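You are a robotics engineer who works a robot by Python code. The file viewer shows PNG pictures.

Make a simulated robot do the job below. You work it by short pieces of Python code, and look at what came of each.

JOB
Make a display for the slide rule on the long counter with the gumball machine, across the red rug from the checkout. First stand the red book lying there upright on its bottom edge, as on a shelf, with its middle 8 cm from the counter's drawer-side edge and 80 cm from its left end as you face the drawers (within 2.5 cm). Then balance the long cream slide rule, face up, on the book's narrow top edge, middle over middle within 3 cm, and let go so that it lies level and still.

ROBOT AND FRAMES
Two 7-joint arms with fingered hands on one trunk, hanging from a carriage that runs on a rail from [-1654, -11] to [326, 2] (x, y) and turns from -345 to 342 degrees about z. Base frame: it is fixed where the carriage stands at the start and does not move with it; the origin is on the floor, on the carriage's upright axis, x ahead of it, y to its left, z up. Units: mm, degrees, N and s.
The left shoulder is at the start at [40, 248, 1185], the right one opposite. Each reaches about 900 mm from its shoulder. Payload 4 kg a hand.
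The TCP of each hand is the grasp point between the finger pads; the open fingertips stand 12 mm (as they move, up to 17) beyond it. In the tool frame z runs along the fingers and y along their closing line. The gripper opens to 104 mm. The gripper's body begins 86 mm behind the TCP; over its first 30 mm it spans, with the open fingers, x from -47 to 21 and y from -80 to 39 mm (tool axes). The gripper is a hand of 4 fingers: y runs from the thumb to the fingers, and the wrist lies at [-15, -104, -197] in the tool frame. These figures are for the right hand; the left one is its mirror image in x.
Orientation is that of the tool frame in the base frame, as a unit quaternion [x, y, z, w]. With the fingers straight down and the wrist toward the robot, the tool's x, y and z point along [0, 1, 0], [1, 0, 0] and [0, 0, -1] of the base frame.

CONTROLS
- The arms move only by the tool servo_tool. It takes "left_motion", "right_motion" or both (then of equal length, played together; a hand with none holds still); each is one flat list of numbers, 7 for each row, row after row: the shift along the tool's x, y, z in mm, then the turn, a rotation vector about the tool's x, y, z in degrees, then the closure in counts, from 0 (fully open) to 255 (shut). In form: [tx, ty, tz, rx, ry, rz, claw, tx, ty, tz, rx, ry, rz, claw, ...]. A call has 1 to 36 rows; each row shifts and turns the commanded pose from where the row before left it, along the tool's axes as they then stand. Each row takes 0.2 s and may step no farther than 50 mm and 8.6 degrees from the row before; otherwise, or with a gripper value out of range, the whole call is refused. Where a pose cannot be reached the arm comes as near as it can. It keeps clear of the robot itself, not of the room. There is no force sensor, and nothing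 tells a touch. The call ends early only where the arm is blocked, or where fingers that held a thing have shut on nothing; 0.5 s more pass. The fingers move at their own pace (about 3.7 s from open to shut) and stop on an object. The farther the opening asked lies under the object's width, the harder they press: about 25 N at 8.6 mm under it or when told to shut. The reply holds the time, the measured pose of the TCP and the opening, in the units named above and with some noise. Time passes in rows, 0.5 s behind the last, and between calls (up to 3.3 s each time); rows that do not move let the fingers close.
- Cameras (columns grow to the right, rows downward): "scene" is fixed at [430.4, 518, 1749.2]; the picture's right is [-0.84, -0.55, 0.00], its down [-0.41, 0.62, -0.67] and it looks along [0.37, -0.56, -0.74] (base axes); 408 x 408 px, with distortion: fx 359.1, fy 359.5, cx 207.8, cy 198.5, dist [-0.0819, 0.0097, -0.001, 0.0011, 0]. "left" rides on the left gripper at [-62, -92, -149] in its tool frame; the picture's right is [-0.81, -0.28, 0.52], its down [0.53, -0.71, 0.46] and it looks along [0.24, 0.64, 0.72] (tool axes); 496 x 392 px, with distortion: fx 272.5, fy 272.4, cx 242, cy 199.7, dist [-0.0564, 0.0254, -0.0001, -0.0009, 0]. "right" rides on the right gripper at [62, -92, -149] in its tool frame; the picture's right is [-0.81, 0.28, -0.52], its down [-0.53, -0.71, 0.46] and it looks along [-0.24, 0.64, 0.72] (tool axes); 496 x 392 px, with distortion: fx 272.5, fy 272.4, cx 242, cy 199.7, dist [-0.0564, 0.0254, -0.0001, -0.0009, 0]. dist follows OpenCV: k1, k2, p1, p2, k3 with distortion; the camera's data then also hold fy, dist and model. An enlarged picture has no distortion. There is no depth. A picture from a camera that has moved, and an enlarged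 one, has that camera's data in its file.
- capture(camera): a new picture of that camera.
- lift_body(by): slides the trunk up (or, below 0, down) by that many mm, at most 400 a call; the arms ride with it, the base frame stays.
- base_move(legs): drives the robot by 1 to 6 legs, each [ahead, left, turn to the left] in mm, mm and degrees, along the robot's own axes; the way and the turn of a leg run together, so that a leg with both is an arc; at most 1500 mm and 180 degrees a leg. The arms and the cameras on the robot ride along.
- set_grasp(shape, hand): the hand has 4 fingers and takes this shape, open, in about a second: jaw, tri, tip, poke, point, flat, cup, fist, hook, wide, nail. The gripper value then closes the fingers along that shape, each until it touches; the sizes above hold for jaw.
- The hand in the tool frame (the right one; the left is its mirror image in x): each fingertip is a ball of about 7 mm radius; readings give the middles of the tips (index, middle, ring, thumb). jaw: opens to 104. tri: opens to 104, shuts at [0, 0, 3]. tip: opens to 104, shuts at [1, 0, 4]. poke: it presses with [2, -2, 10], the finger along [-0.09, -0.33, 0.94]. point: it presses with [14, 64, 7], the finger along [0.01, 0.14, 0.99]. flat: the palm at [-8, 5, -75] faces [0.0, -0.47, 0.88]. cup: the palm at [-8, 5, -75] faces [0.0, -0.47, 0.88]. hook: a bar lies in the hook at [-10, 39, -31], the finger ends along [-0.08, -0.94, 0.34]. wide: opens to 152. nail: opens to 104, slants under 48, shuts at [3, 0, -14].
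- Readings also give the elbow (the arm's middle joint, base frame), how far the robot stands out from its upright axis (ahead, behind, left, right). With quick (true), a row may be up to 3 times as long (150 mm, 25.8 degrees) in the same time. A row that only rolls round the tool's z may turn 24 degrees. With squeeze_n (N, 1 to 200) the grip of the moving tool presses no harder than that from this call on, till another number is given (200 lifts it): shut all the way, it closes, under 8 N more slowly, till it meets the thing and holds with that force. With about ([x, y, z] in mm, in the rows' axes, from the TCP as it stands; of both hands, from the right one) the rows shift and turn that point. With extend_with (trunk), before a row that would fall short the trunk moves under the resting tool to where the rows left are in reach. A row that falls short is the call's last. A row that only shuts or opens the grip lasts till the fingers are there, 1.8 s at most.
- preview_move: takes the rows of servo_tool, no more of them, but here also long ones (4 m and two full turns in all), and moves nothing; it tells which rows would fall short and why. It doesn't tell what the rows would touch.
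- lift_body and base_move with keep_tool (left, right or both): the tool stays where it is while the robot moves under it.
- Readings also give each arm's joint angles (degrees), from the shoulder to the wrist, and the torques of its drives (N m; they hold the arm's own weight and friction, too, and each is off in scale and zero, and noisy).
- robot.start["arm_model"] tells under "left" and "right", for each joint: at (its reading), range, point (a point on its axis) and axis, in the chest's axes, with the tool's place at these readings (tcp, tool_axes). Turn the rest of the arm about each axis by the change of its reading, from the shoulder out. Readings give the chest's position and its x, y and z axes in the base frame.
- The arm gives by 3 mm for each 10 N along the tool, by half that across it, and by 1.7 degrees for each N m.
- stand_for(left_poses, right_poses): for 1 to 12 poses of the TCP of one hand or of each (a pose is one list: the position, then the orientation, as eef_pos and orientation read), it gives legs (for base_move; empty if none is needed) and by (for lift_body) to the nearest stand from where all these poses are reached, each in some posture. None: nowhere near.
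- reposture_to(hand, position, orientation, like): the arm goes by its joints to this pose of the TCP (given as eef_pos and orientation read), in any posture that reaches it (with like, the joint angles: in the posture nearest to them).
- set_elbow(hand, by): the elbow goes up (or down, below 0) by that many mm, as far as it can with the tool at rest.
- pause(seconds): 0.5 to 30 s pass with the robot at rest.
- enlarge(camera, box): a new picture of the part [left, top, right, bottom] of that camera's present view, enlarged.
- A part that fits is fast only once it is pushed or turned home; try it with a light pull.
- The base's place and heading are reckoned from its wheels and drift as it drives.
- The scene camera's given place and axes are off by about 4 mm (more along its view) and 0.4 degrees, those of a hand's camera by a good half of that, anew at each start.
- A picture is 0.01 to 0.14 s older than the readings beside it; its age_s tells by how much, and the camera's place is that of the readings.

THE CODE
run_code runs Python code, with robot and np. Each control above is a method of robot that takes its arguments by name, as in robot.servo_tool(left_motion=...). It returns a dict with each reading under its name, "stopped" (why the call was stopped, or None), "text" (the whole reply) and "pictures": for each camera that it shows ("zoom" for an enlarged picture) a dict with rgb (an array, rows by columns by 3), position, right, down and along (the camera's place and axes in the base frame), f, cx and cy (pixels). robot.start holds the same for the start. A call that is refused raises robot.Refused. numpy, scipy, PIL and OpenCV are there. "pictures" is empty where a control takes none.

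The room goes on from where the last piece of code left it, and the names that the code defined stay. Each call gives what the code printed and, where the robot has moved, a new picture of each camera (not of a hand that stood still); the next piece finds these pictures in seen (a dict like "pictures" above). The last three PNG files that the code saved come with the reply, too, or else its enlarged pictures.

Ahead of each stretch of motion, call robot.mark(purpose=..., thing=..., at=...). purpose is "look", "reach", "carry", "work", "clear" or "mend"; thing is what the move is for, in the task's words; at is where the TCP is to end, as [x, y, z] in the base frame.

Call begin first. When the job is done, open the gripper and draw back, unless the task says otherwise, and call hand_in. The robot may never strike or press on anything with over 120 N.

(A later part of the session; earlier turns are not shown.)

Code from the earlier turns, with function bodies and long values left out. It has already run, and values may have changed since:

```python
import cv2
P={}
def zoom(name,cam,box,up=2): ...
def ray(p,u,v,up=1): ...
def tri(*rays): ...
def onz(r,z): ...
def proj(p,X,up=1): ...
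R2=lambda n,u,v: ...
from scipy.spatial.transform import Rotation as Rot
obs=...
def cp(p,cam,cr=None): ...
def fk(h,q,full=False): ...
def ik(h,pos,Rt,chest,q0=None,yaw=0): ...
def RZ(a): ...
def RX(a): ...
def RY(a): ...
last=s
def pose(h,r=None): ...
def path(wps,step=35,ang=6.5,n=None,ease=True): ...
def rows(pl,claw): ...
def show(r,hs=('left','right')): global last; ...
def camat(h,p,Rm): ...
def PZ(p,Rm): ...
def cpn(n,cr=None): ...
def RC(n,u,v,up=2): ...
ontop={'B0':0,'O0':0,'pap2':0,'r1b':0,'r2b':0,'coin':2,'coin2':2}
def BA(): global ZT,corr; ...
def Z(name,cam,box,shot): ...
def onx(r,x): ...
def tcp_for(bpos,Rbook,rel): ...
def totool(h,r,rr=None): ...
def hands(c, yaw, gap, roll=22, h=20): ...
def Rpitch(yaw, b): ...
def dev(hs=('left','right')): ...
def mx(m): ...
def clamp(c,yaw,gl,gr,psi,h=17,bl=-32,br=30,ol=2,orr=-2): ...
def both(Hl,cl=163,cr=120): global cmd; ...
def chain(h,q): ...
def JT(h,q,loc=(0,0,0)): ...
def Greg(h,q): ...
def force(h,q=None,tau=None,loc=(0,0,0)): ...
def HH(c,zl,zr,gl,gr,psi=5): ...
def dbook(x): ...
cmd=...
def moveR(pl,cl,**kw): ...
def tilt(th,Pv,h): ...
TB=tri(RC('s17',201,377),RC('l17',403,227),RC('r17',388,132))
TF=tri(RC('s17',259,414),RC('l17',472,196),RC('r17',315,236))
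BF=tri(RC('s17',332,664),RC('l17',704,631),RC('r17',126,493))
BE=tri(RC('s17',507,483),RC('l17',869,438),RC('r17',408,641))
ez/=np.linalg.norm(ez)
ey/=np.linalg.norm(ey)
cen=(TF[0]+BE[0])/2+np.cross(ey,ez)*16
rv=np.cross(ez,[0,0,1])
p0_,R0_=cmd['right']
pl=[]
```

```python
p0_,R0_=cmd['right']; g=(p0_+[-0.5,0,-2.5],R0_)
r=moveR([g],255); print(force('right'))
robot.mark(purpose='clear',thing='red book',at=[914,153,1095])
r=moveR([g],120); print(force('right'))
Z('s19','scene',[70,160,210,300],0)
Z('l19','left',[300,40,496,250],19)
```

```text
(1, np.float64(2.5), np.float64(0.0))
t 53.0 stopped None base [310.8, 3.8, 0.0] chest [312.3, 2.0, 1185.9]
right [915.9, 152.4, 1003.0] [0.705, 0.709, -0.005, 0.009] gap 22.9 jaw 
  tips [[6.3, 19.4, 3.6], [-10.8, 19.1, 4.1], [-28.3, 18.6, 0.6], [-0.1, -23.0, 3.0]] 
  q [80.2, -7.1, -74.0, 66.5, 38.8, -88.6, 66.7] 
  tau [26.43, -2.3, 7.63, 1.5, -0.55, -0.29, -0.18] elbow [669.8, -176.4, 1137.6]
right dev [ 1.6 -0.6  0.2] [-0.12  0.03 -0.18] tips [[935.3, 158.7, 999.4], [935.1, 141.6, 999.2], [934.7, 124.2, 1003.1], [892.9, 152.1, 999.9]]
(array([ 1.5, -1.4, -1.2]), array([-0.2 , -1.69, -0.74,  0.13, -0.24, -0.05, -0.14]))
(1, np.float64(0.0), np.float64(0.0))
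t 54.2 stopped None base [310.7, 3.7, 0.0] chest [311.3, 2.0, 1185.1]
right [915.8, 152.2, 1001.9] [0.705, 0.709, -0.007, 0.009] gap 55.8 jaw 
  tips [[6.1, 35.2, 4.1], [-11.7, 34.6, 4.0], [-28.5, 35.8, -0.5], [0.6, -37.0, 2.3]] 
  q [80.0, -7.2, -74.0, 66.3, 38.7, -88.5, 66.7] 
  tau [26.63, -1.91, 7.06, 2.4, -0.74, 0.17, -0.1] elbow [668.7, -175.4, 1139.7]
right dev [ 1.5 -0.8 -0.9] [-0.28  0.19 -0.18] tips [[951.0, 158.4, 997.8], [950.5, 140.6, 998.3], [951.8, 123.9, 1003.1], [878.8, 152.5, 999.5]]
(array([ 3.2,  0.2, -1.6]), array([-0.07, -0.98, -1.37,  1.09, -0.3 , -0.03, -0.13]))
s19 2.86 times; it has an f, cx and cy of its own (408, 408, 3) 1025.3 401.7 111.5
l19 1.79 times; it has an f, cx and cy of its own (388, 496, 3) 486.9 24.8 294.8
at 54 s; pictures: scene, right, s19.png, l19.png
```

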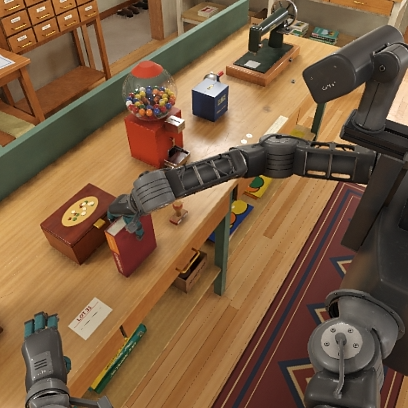

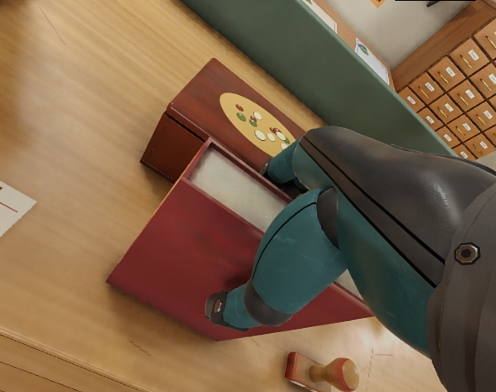

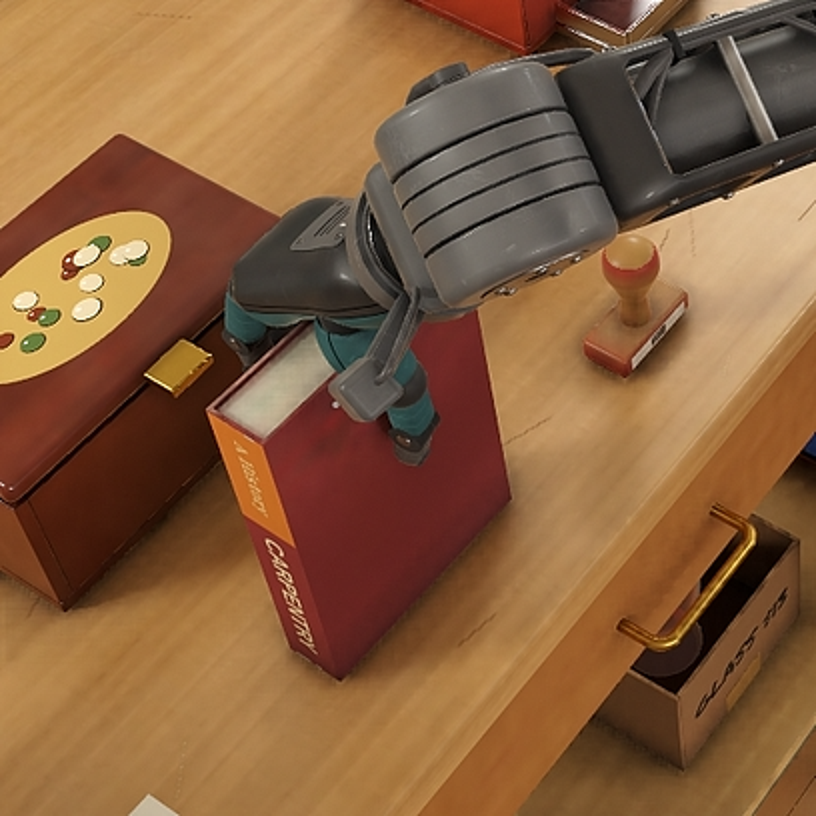

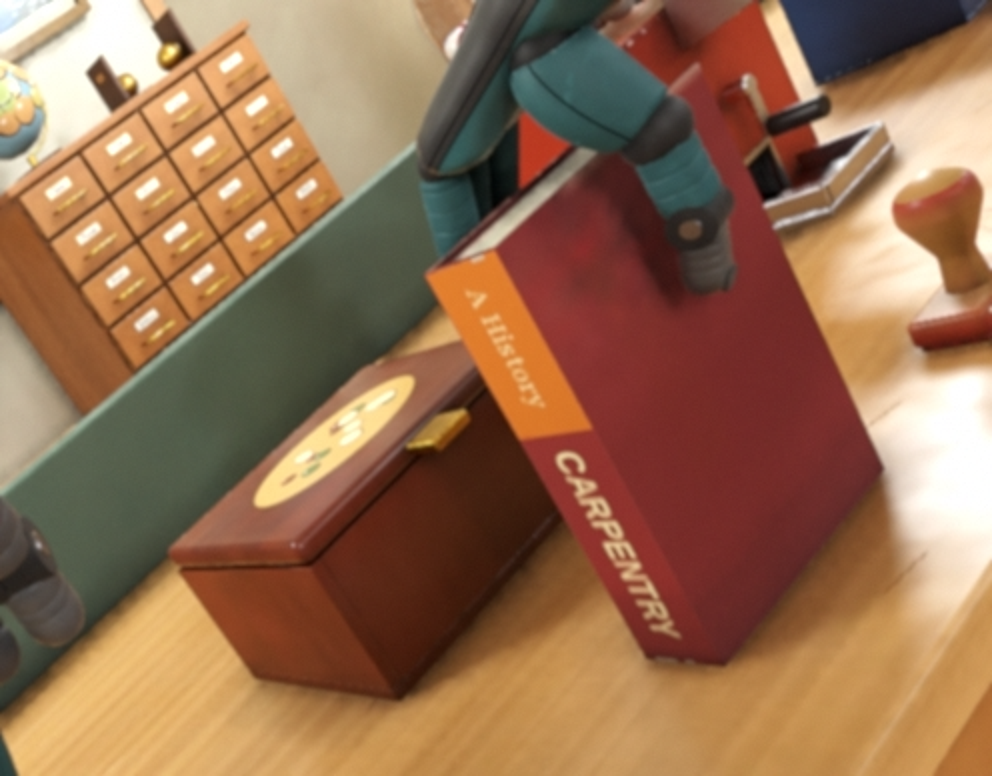

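```python
zr=ZT+5.5
rc=[onz(RC('sr',*p),zr) for p in [(182,586),(278,620),(617,212),(528,182)]]; print(rc,np.mean(rc,0))
p0_,R0_=cmd['right']; Rr=Rpitch(0.7,0)
rise=[(p0_+[0,0,z],R0_) for z in (10,35,65,88)]
over=(np.array([np.mean(rc,0)[0],np.mean(rc,0)[1]-3,925.0]),Rr)
trav=path([rise[-1],(np.array([850,-150,1075]),Rr),(np.array([845,-450,1000]),Rr),over],step=44)
pv=robot.preview_move(right_motion=rows([cmd['right']]+rise+trav[1:]+[(over[0]-[0,0,70],Rr)],120)); print(pv['text'],mx(rows(trav,1)))
if 'every row is in reach' in pv['text']:
    robot.mark(purpose='clear',thing='red book',at=[float(x) for x in rise[-1][0].round()])
    r=moveR(rise,120)
    robot.mark(purpose='reach',thing='slide rule',at=[float(round(over[0][0])),float(round(over[0][1])),860.0])
    r=robot.set_grasp(shape='nail',hand='right'); show(r,['right'])
    r=moveR(trav[1:],143)
    Z('s20','scene',[235,90,315,170],0)
    Z('r20','right',[0,100,400,392],20)
```

```text
[array([ 871.1, -456.8,  866.3]), array([ 836.6, -458.8,  866.3]), array([ 839.5, -729.4,  866.3]), array([ 874.8, -728.7,  866.3])] [ 855.5   -593.425  866.3  ]
every row is in reach
right fingertips at the last pose, as now bent (base frame): [[888.0, -591.0, 852.0], [889.0, -608.0, 852.0], [890.0, -625.0, 856.0], [818.0, -598.0, 853.0]] (23, np.float64(43.3), np.float64(0.2))
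(4, np.float64(30.0), np.float64(0.0))
t 55.6 stopped None base [310.7, 3.7, 0.0] chest [313.1, 2.8, 1185.1]
right [913.4, 151.5, 1090.1] [0.704, 0.71, -0.006, 0.008] gap 55.6 jaw 
  tips [[6.1, 35.2, 4.1], [-11.7, 34.6, 4.0], [-28.5, 35.8, -0.5], [0.6, -37.0, 2.3]] 
  q [97.6, -6.6, -83.1, 63.7, 59.0, -86.5, 68.7] 
  tau [26.01, 2.1, 8.12, -0.16, -0.84, 0.2, -0.13] elbow [666.9, -179.2, 1233.6]
right dev [-0.9 -1.5 -0.7] [-0.12  0.19 -0.02] tips [[948.6, 157.8, 1086.0], [948.1, 140.0, 1086.4], [949.4, 123.3, 1091.3], [876.4, 151.7, 1087.7]]
t 56.5 stopped None base [310.7, 3.7, 0.0] chest [313.0, 2.7, 1185.1]
right [913.5, 151.4, 1089.8] [0.704, 0.71, -0.006, 0.008] gap 98.1 nail 
  tips [[0.0, 57.7, 2.4], [-8.4, -2.9, -45.3], [-24.4, -8.7, -53.1], [0.6, -59.4, 1.5]] 
  q [97.6, -6.6, -83.1, 63.7, 58.9, -86.5, 68.7] 
  tau [26.53, 1.82, 7.55, -0.43, -0.66, 0.25, -0.11] elbow [668.1, -178.4, 1229.1]
(23, np.float64(43.3), np.float64(0.2))
t 62.2 stopped None base [310.7, 3.7, 0.0] chest [313.2, 2.3, 1185.2]
right [853.3, -597.5, 927.6] [0.704, 0.71, -0.002, 0.001] gap 45.2 nail 
  tips [[0.6, 29.8, -13.3], [-8.5, -3.4, -47.3], [-25.4, -6.5, -54.4], [1.4, -31.0, -13.2]] 
  q [74.3, 86.6, -82.7, 84.4, 92.0, -44.6, -3.7] 
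  tau [14.48, 6.56, 9.87, 0.12, 0.08, 0.68, -0.12] elbow [401.0, -568.5, 1174.9]
right dev [-2.2 -1.1  2.6] [-0.24  0.08 -0.21] tips [[883.1, -596.6, 940.9], [850.0, -605.8, 974.9], [847.1, -622.7, 982.1], [822.3, -596.3, 940.8]]
s20 5.02 times; it has an f, cx and cy of its own (408, 408, 3) 1801.0 -136.7 550.6
r20 1.20 times; it has an f, cx and cy of its own (388, 496, 3) 327.8 299.4 139.8
at 62 s; pictures: scene, right, s20.png, r20.png
```

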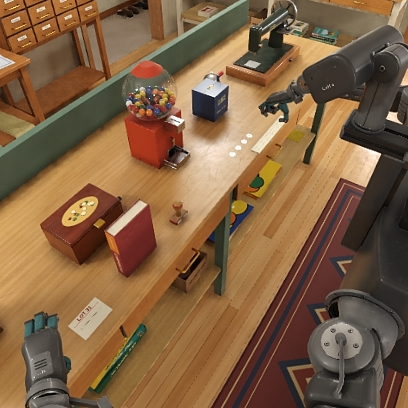

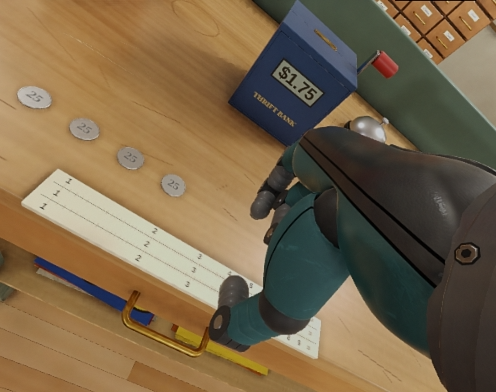

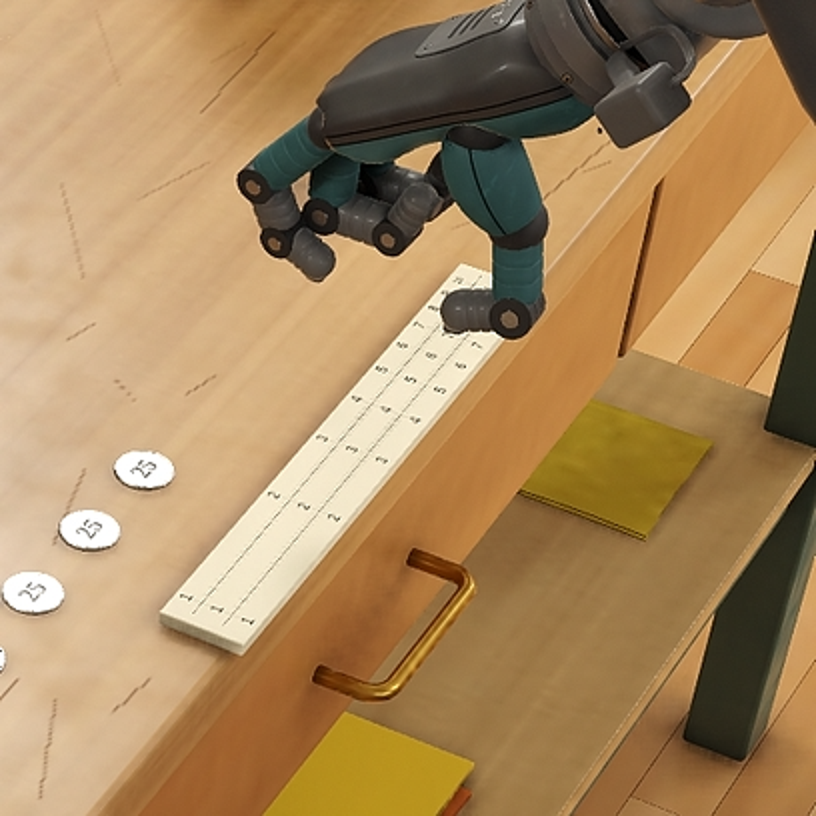

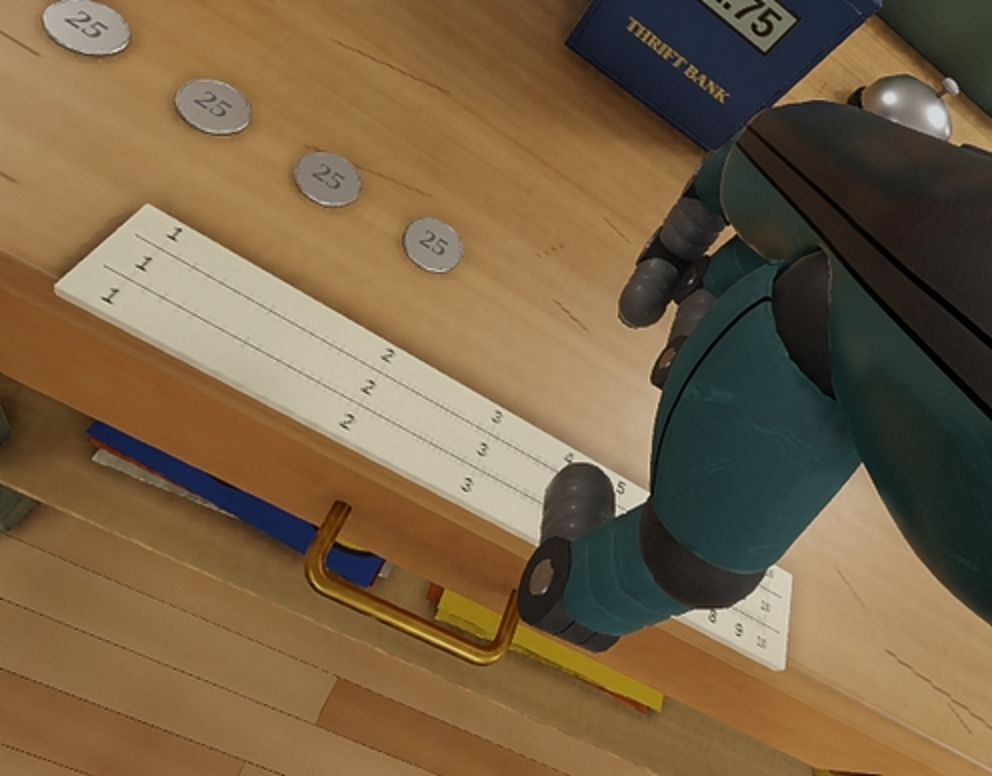

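```python
Z('ra20','right',[10,155,100,230],20)
Z('rz20','right',[255,300,345,372],20)
Z('sn20','scene',[245,80,313,148],0)
```

```text
ra20 5.03 times; it has an f, cx and cy of its own (388, 496, 3) 1370.2 1208.5 231.0
rz20 5.13 times; it has an f, cx and cy of its own (388, 496, 3) 1397.8 -57.0 -518.9
sn20 5.87 times; it has an f, cx and cy of its own (408, 408, 3) 2108.7 -218.7 704.7
at 62 s; pictures: ra20.png, rz20.png, sn20.png
```

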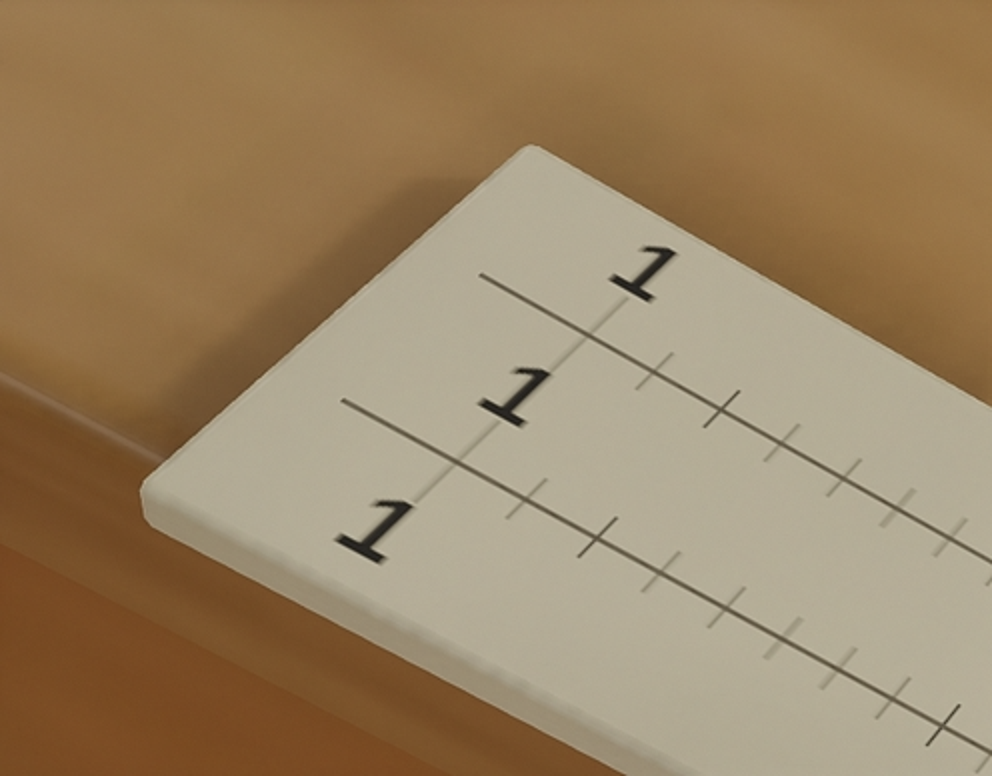

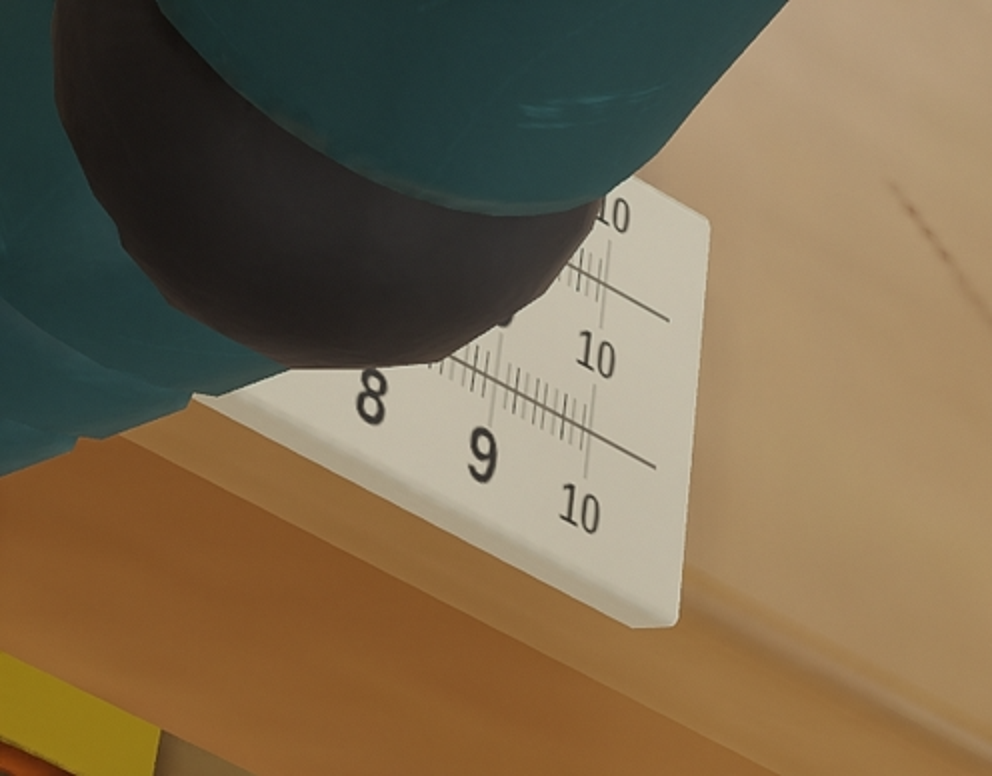

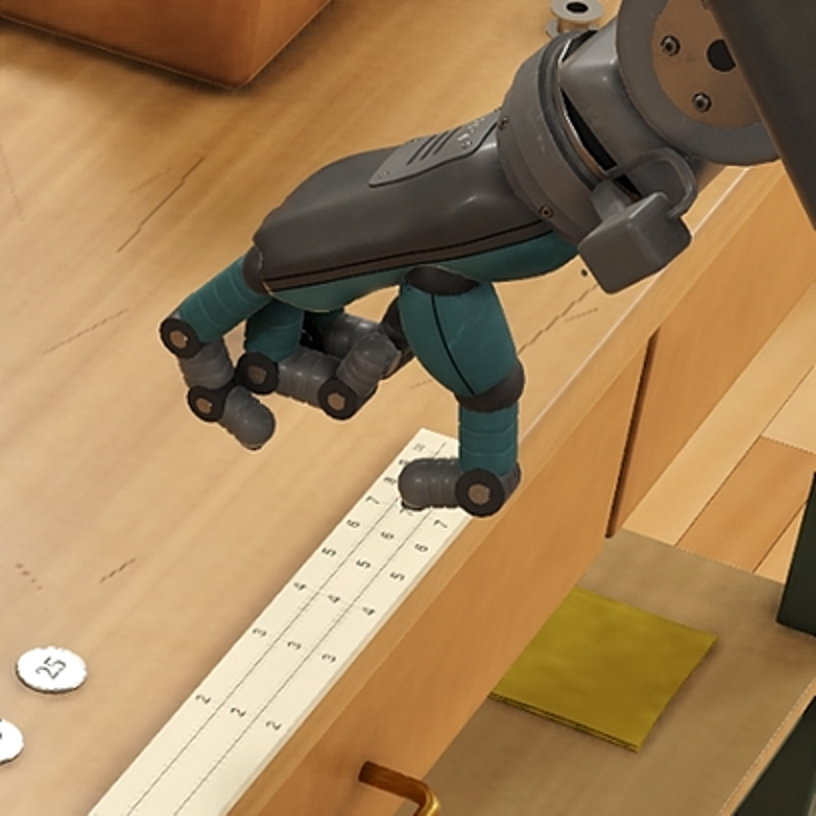

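```python
obs['n1'].append(('ra20',517,396)); obs['n2'].append(('r20',369,387)); obs['coin'].append(('r20',433,244)); obs['coin2'].append(('r20',327,178)); obs['h3'].append(('r20',341,506))
obs['n10']=[('rz20',596,354),('sr',558,212),('rr1',848,718)]; obs['n3']=[('r20',482,449),('sr',403,396),('rr1',492,531)]
obs['le1']=[('ra20',480,274),('rr1',108,301)]; obs['le2']=[('ra20',342,400),('rr1',100,360)]; obs['le3']=[('rz20',669,320),('rr1',868,698)]; obs['le4']=[('rz20',655,467),('rr1',872,758)]
for k in ('r1','r2','r4','n9','n4','r1b','r2b'): obs.pop(k)
for k in ('n1','n2','n4'): ontop.pop(k)
obs['TF18']=[('s18',263,444),('l18',495,249),('r18',315,236)]; obs['BF18']=[('s18',339,681),('l18',726,662),('r18',127,492)]; obs['BE18']=[('s18',511,498),('l18',882,467),('r18',409,640)]
obs['TB18']=[('s18',205,408),('l18',424,274),('r18',388,132)]
XX=BA()
print({k:XX[k].tolist() for k in ('n1','n2','n3','n10','le1','le2','le3','le4','coin','coin2','TF18','TB18','BF18','BE18')})
zr=np.mean([XX[k][2] for k in ('n1','n2','n3','n10','le1','le2','le3','le4')]); print('zr',zr)
rc=np.array([onz(RC('ra20',531,140),zr),onz(RC('ra20',138,485),zr),onz(RC('rz20',678,622),zr),onz(RC('rz20',712,220),zr)]); print(rc,rc.mean(0))
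le=np.array([onz(RC(*obs[k][0]),zr) for k in ('le1','le2','le3','le4')]); print(le,le.mean(0))
print('n3',onz(RC('r20',482,449),zr),'n2',onz(RC('r20',369,387),zr))
for dz in (4,5,6,7): print(dz,onz(RC('ra20',145,523),zr-dz),onz(RC('rz20',632,629),zr-dz))
print('counter edge highlight',onz(RC('ra20',80,417),ZT-1),onz(RC('rz20',850,685),ZT-1),'lower edge',onz(RC('ra20',200,650),ZT-33),onz(RC('rz20',440,600),ZT-33))
print('thumb cap',tri(totool('right',RC('r20',541,577)),totool('right',RC('sn20',480,494))))
print('nails (x=1)',onx(totool('right',RC('sn20',410,509)),3),onx(totool('right',RC('sn20',255,448)),3),onx(totool('right',RC('r20',625,325)),3))
p,Rm=pose('right'); print(proj(cpn('sn20'),[p+Rm@np.array(t) for t in last['right_fingertips']],2).round(0),proj(cpn('r20'),[p+Rm@np.array(t) for t in last['right_fingertips']],2).round(0))
```

```text
{'scene': array([-0.91, -0.55,  4.48,  0.07,  0.27,  0.22]), 'left': array([-2.41,  0.45, -0.35,  0.2 , -0.31,  0.1 ]), 'right': array([0.64, 0.36, 2.12, 0.17, 0.25, 0.07]), 'drift': array([0.55, 1.05, 0.04])} ZT 861.0 rms 0.42 max 1.64
{'n1': [853.5, -471.7, 867.1], 'n2': [854.1, -545.2, 867.3], 'n3': [854.4, -587.7, 867.5], 'n10': [855.3, -716.5, 867.0], 'le1': [859.8, -464.3, 867.6], 'le2': [847.0, -464.4, 867.6], 'le3': [862.2, -725.6, 866.0], 'le4': [848.9, -724.8, 866.8], 'coin': [919.7, -537.2, 862.9], 'coin2': [919.2, -492.3, 862.9], 'TF18': [899.5, 212.6, 1053.5], 'TB18': [932.7, 211.8, 1053.8], 'BF18': [897.8, 212.4, 863.2], 'BE18': [896.5, 82.9, 862.1]}
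zr 867.1125
[[ 871.2 -459.6  867.1]
 [ 835.7 -459.7  867.1]
 [ 837.6 -728.7  867.1]
 [ 872.7 -728.7  867.1]] [ 854.3   -594.175  867.1  ]
[[ 860.1 -464.1  867.1]
 [ 847.2 -464.2  867.1]
 [ 861.7 -724.5  867.1]
 [ 848.8 -724.5  867.1]] [ 854.45  -594.325  867.1  ]
n3 [ 854.7 -587.8  867.1] n2 [ 854.3 -545.2  867.1]
4 [ 835.2 -460.3  863.1] [ 836.6 -727.2  863.1]
5 [ 835.5 -460.   862.1] [ 836.9 -728.2  862.1]
6 [ 835.9 -459.6  861.1] [ 837.3 -729.1  861.1]
7 [ 836.2 -459.3  860.1] [ 837.7 -730.   860.1]
counter edge highlight [ 840.4 -451.5  860. ] [ 842.6 -756.8  860. ] lower edge [ 841.  -457.2  828. ] [ 842.8 -734.5  828. ]
thumb cap (array([  9.8, -52.7, -21.9]), [0.1, 0.1])
nails (x=1) [  3.  -28.3  -2.6] [ 3.  28.  -5.3] [ 3.  24.8 -7.3]
[[256. 423.]
 [374. 351.]
 [409. 310.]
 [424. 482.]] [[647. 308.]
 [734. 373.]
 [813. 412.]
 [585. 503.]]
at 62 s; pictures: none, as the robot has not moved
```

```python
rcen=np.array([854.4,-594.3,864.1]); Rr=Rpitch(0.2,0)
tg=np.array([854.4+0.6+1.5,-594.3-1.0+0.7,859.5])
p0_=cmd['right'][0]
pl=[(p0_+(tg-p0_)*np.array([min(1,f*1.5),min(1,f*1.5),f]),Rr) for f in (0.2,0.5,0.78,0.94,1)]
r=moveR(pl,143); print(force('right'))
Z('r21','right',[150,150,320,370],21)
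Z('s21','scene',[240,95,308,163],0)
```

```text
(5, np.float64(19.7), np.float64(0.5))
t 63.6 stopped None base [310.7, 3.7, 0.0] chest [313.2, 2.8, 1187.7]
right [854.5, -594.0, 859.7] [0.707, 0.707, 0.0, 0.001] gap 45.2 nail 
  tips [[0.6, 29.8, -13.3], [-8.5, -3.4, -47.3], [-25.4, -6.5, -54.4], [1.4, -31.0, -13.2]] 
  q [73.4, 83.5, -91.7, 81.3, 93.2, -34.8, -3.8] 
  tau [15.58, 6.76, 9.96, 0.25, -0.09, 0.6, -0.06] elbow [416.9, -563.9, 1167.0]
right dev [-2.   0.6  0.2] [-0.08 -0.08 -0.2 ] tips [[884.3, -593.4, 873.0], [851.0, -602.4, 907.0], [847.9, -619.3, 914.1], [823.5, -592.6, 872.9]]
(array([ 2.4, -0.2,  0.7]), array([ 2.06,  0.22, -0.7 ,  0.65, -0.1 ,  0.03, -0.09]))
r21 1.73 times; it has an f, cx and cy of its own (388, 496, 3) 471.2 260.1 86.5
s21 5.90 times; it has an f, cx and cy of its own (408, 408, 3) 2119.4 -190.2 617.3
at 64 s; pictures: scene, right, r21.png, s21.png
```

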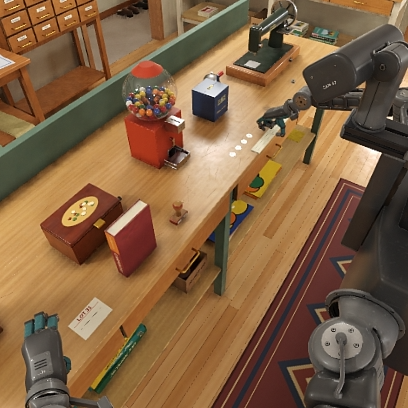

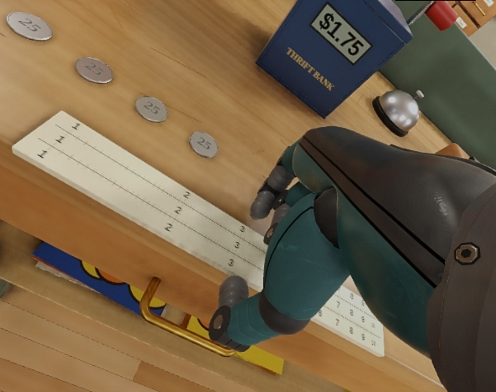

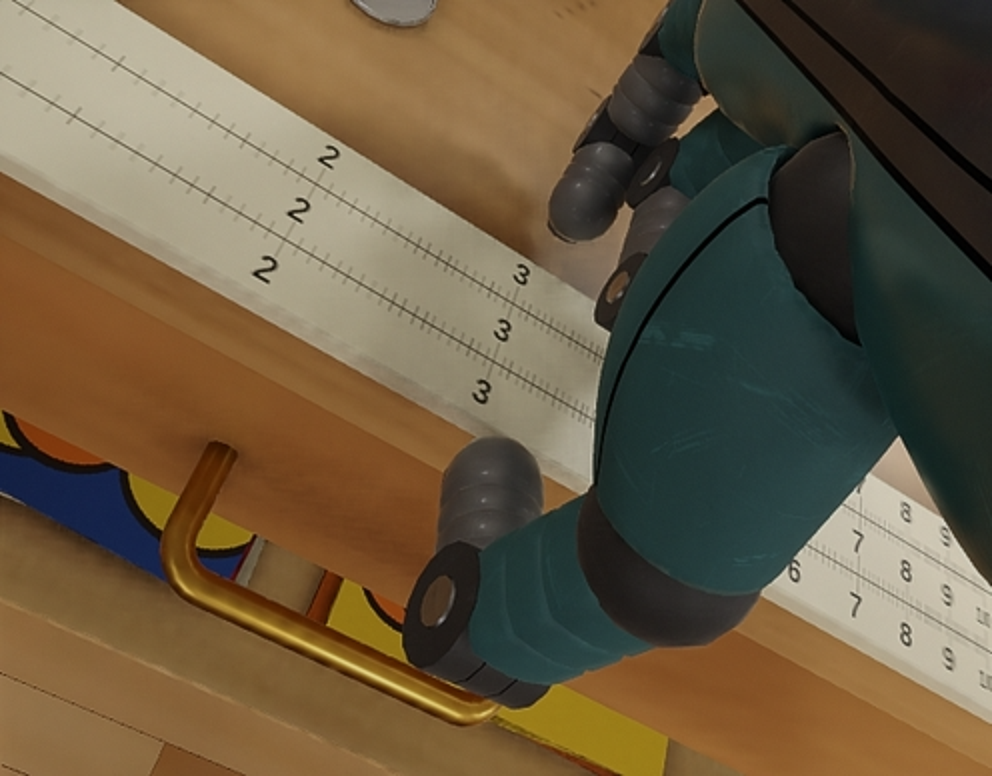

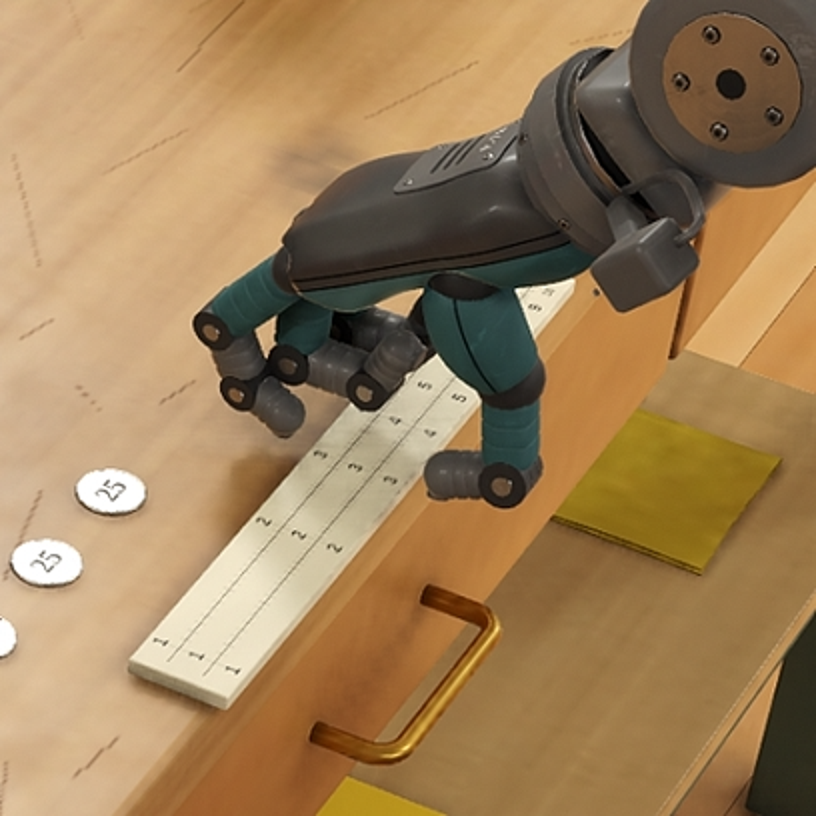

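```python
print('n3',tri(RC('r21',503,330),RC('r20',482,449),RC('s21',355,467)),'n2',tri(RC('r21',299,209),RC('r20',369,387),RC('s21',298,535)),onz(RC('r21',503,330),867.1))
g=(cmd['right'][0]+[0.4,-0.6,-5.5],Rr)
r=moveR([(cmd['right'][0]+[0.3,-0.4,-3.5],Rr),g],143); print(force('right'))
```

```text
n3 (array([ 854.4, -588.1,  866.9]), [0.6, 0.5, 0.2]) n2 (array([ 854.2, -545.4,  866.4]), [0.5, 0.4, 0.2]) [ 853.5 -588.1  867.1]
(2, np.float64(3.5), np.float64(0.0))
t 64.3 stopped None base [310.7, 3.7, 0.0] chest [313.4, 2.8, 1187.7]
right [854.4, -596.6, 855.2] [0.707, 0.707, 0.0, 0.001] gap 45.2 nail 
  tips [[0.6, 29.8, -13.3], [-8.5, -3.4, -47.3], [-25.4, -6.5, -54.4], [1.4, -31.0, -13.2]] 
  q [72.8, 83.1, -91.8, 80.7, 93.6, -34.1, -4.3] 
  tau [14.79, 6.34, 9.3, -0.67, 0.03, 0.63, -0.07] elbow [418.2, -565.9, 1165.7]
right dev [-2.5 -1.4  1.2] [-0.08 -0.08 -0.2 ] tips [[884.2, -596.0, 868.5], [850.9, -605.0, 902.5], [847.8, -621.9, 909.6], [823.4, -595.2, 868.4]]
(array([ 3.8, -0.6, -1.6]), array([ 1.84,  0.03, -0.69, -0.13,  0.1 ,  0.02, -0.08]))
at 64 s; pictures: scene, right
```

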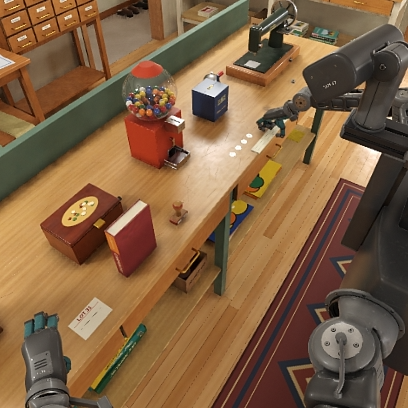

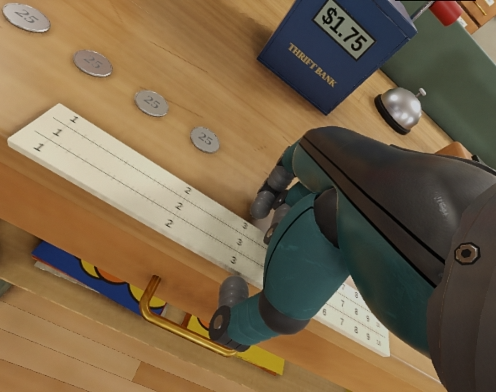

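```python
Z('r22','right',[150,150,320,370],22)
def shift(a,b,box,m=8):
    x0,y0,x1,y1=[v//2 for v in box]
    A_=cv2.cvtColor(P[a]['rgb'],cv2.COLOR_RGB2GRAY).astype(np.float32);B_=cv2.cvtColor(P[b]['rgb'],cv2.COLOR_RGB2GRAY).astype(np.float32)
    t=cv2.resize(A_[y0:y1,x0:x1],None,fx=8,fy=8,interpolation=cv2.INTER_CUBIC); s_=cv2.resize(B_[y0-m:y1+m,x0-m:x1+m],None,fx=8,fy=8,interpolation=cv2.INTER_CUBIC)
    _,v,_,l=cv2.minMaxLoc(cv2.matchTemplate(s_,t,cv2.TM_CCOEFF_NORMED)); return (np.array(l)/8-m)*2,round(v,2)
print('index',shift('r21','r22',(555,110,640,235)),'thumb',shift('r21','r22',(410,540,500,660)))
Z('rn22','right',[225,175,305,240],22)
print(onz(RC('r21',299,209),867.1))
```

```text
r22 1.73 times; it has an f, cx and cy of its own (388, 496, 3) 471.2 260.1 86.5
index (array([0., 0.]), 0.99) thumb (array([0., 0.]), 1.0)
rn22 5.94 times; it has an f, cx and cy of its own (388, 496, 3) 1618.4 110.4 147.4
[ 853.1 -545.4  867.1]
at 64 s; pictures: r22.png, rn22.png
```

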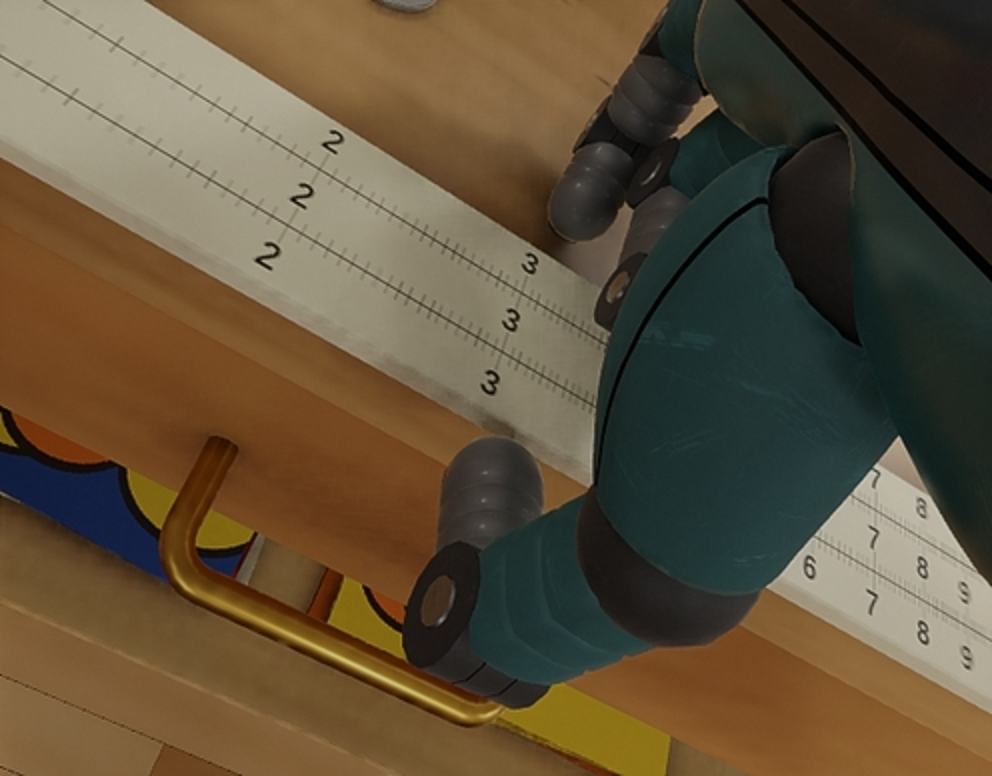

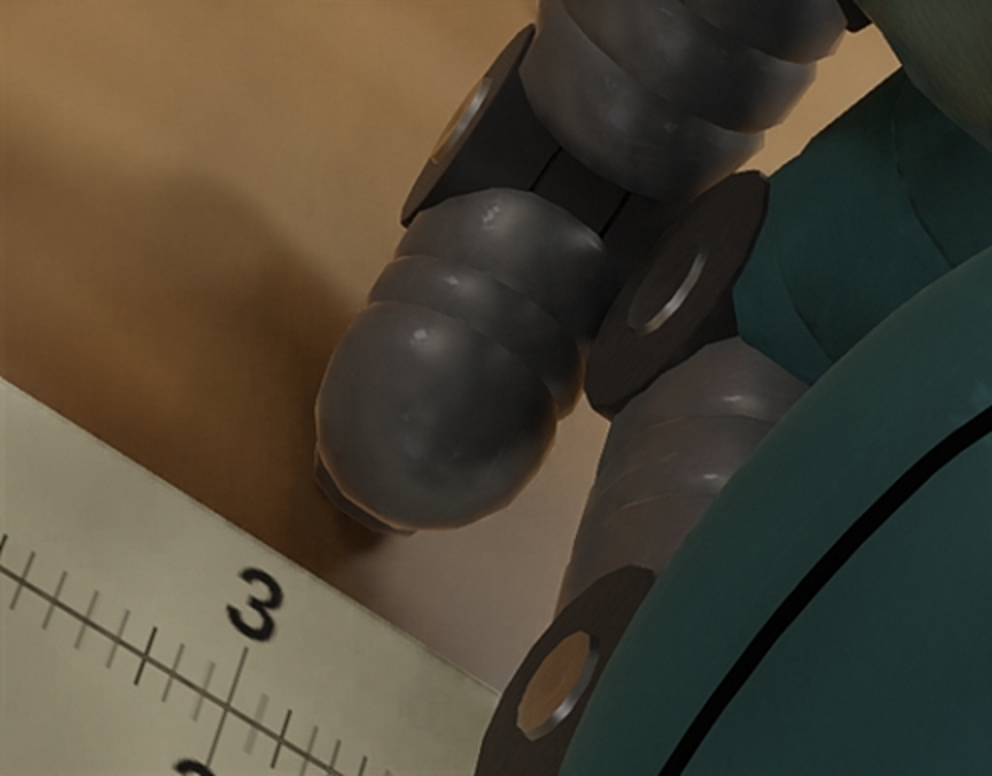

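```python
g=(cmd['right'][0]+[0,0.8,-2.5],Rr)
r=moveR([g],143); print(force('right'))
Z('r23','right',[150,150,320,370],23)
Z('rn23','right',[225,175,305,240],23)
print('index',shift('rn22','rn23',(340,200,540,500),12),'thumb',shift('r22','r23',(410,540,500,660)),'rule',shift('rn22','rn23',(100,560,330,730),22))
```

```text
(1, np.float64(2.6), np.float64(0.0))
t 64.8 stopped None base [310.7, 3.7, 0.0] chest [313.5, 2.5, 1187.8]
right [855.1, -596.4, 853.6] [0.707, 0.707, 0.0, 0.003] gap 45.3 nail 
  tips [[0.6, 29.8, -13.3], [-8.5, -3.4, -47.3], [-25.4, -6.5, -54.4], [1.4, -31.0, -13.2]] 
  q [72.6, 83.2, -91.8, 80.8, 93.5, -33.7, -4.0] 
  tau [13.16, 6.34, 8.52, 0.03, -0.08, 0.37, -0.11] elbow [418.2, -565.9, 1165.7]
right dev [-1.8 -2.   2.1] [-0.24 -0.24 -0.2 ] tips [[884.8, -595.7, 867.0], [851.5, -604.7, 900.9], [848.4, -621.6, 908.1], [824.0, -594.9, 866.7]]
(array([ 3.4, -0.3, -3.5]), array([ 1.33,  0.2 , -0.49,  0.4 , -0.02,  0.04, -0.11]))
r23 1.73 times; it has an f, cx and cy of its own (388, 496, 3) 471.2 260.1 86.5
rn23 5.94 times; it has an f, cx and cy of its own (388, 496, 3) 1618.4 110.4 147.4
index (array([ 1.75, -1.  ]), 0.98) thumb (array([0., 0.]), 1.0) rule (array([17. , -6.5]), 0.99)
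at 65 s; pictures: scene, r23.png, rn23.png
```

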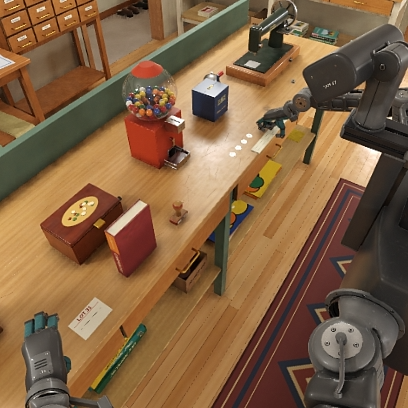

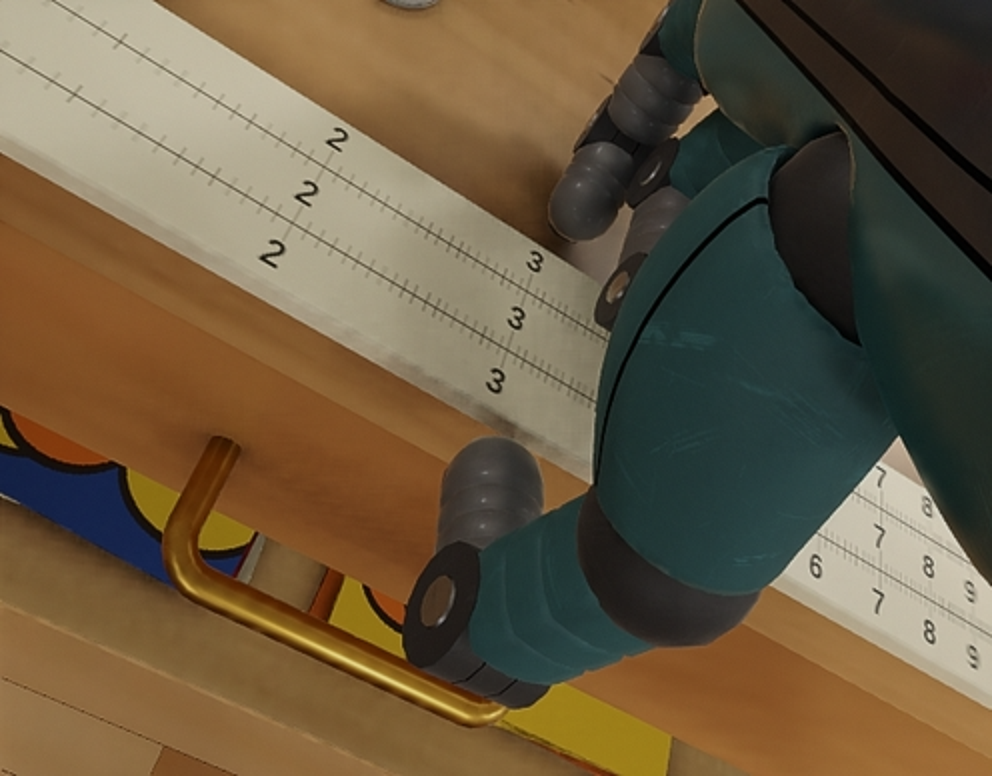

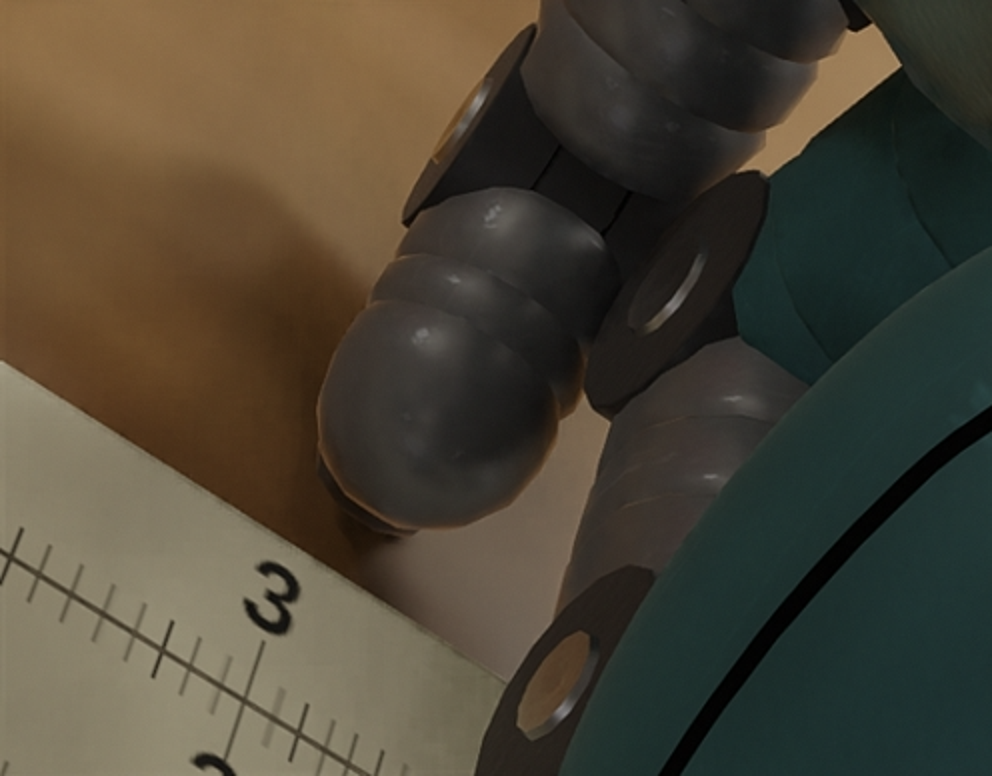

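```python
r=moveR([g,g,g],255,squeeze_n=8); print(force('right'))
Z('r24','right',[150,150,320,370],24)
Z('s24','scene',[240,95,308,163],0)
```

```text
(3, np.float64(0.0), np.float64(0.0))
t 66.7 stopped None base [310.7, 3.7, 0.0] chest [313.5, 2.5, 1187.7]
right [855.6, -595.3, 852.9] [0.707, 0.707, 0.0, 0.002] gap 31.8 nail 
  tips [[1.8, 22.4, -13.8], [-9.5, -2.8, -55.7], [-24.8, -6.3, -63.7], [2.1, -24.9, -14.9]] 
  q [72.6, 83.0, -91.8, 80.6, 93.6, -33.7, -4.2] 
  tau [13.02, 6.61, 7.65, 0.02, -0.1, 0.15, -0.1] elbow [421.2, -564.3, 1161.9]
right dev [-1.3 -0.9  1.4] [-0.16 -0.16 -0.2 ] tips [[878.0, -593.5, 866.8], [852.6, -604.6, 908.6], [849.1, -619.9, 916.7], [830.7, -593.2, 867.7]]
(array([ 2.7, -0.3, -4.4]), array([ 1.8 ,  0.31, -0.72,  0.41, -0.01,  0.05, -0.08]))
r24 1.73 times; it has an f, cx and cy of its own (388, 496, 3) 471.2 260.1 86.5
s24 5.90 times; it has an f, cx and cy of its own (408, 408, 3) 2119.4 -190.2 617.3
at 67 s; pictures: scene, right, r24.png, s24.png
```

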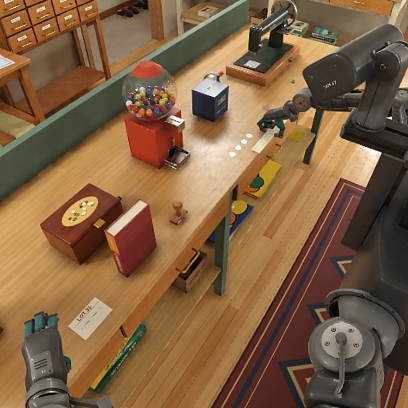

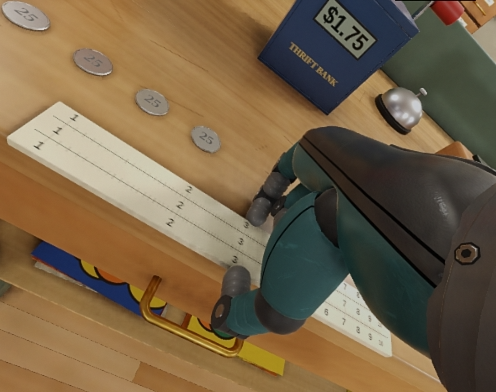

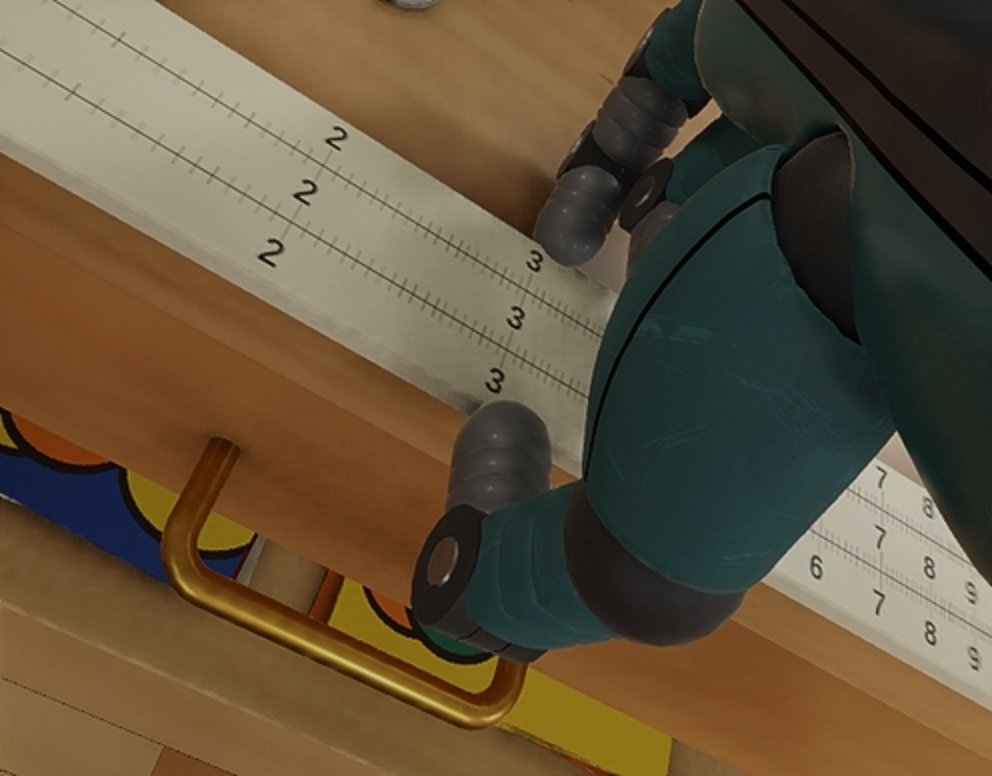

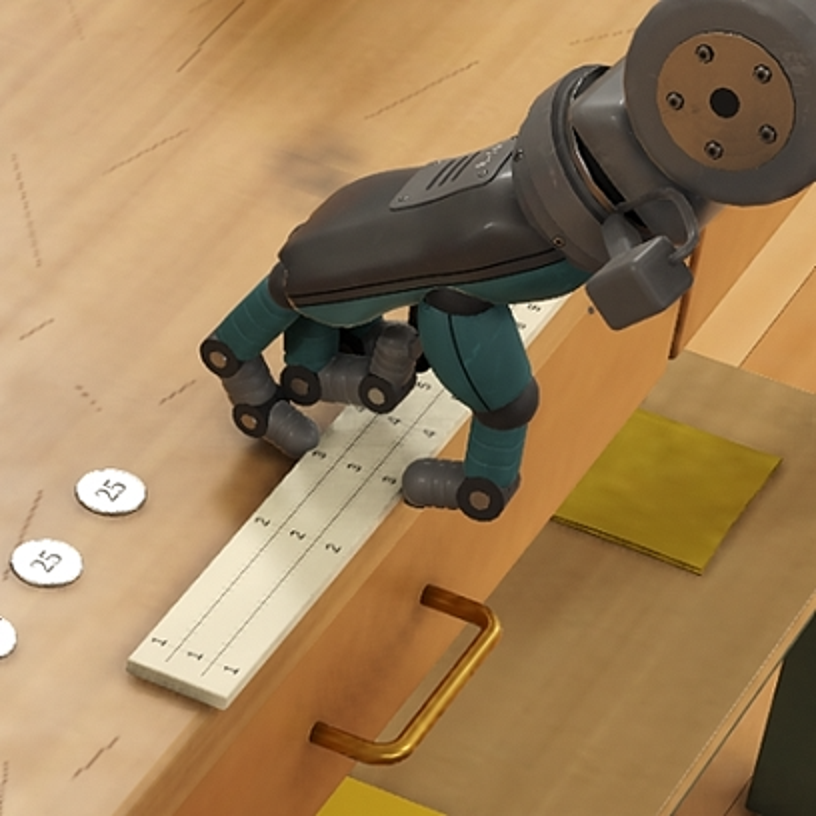

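```python
robot.mark(purpose='carry',thing='slide rule',at=[916,146,1046])
p0_=cmd['right'][0]
r=moveR([(p0_+[x,0,z],Rr) for x,z in ((0,4),(1,11),(3,19),(6,27))],255)
Z('r25','right',[0,80,420,392],25)
Z('s25','scene',[235,90,315,170],0)
```

```text
(4, np.float64(8.5), np.float64(0.0))
t 67.9 stopped None base [310.7, 3.7, 0.0] chest [313.4, 2.7, 1187.7]
right [859.4, -595.9, 879.1] [0.707, 0.707, -0.001, 0.001] gap 30.7 nail 
  tips [[1.8, 22.4, -13.8], [-9.3, -2.5, -58.8], [-24.9, -5.3, -66.3], [2.5, -23.6, -14.4]] 
  q [74.4, 83.6, -89.6, 81.3, 92.6, -37.8, -3.5] 
  tau [16.07, 5.2, 9.85, -1.36, 0.0, 0.59, -0.26] elbow [415.2, -566.1, 1171.6]
right dev [-3.5 -1.5  0.6] [-0.16 -0.   -0.2 ] tips [[881.8, -594.1, 892.9], [856.9, -605.0, 937.9], [854.1, -620.6, 945.5], [835.8, -593.4, 893.5]]
r25 1.14 times; it has an f, cx and cy of its own (388, 496, 3) 311.9 285.0 151.8
s25 5.02 times; it has an f, cx and cy of its own (408, 408, 3) 1801.0 -136.7 550.6
at 68 s; pictures: scene, right, r25.png, s25.png
```

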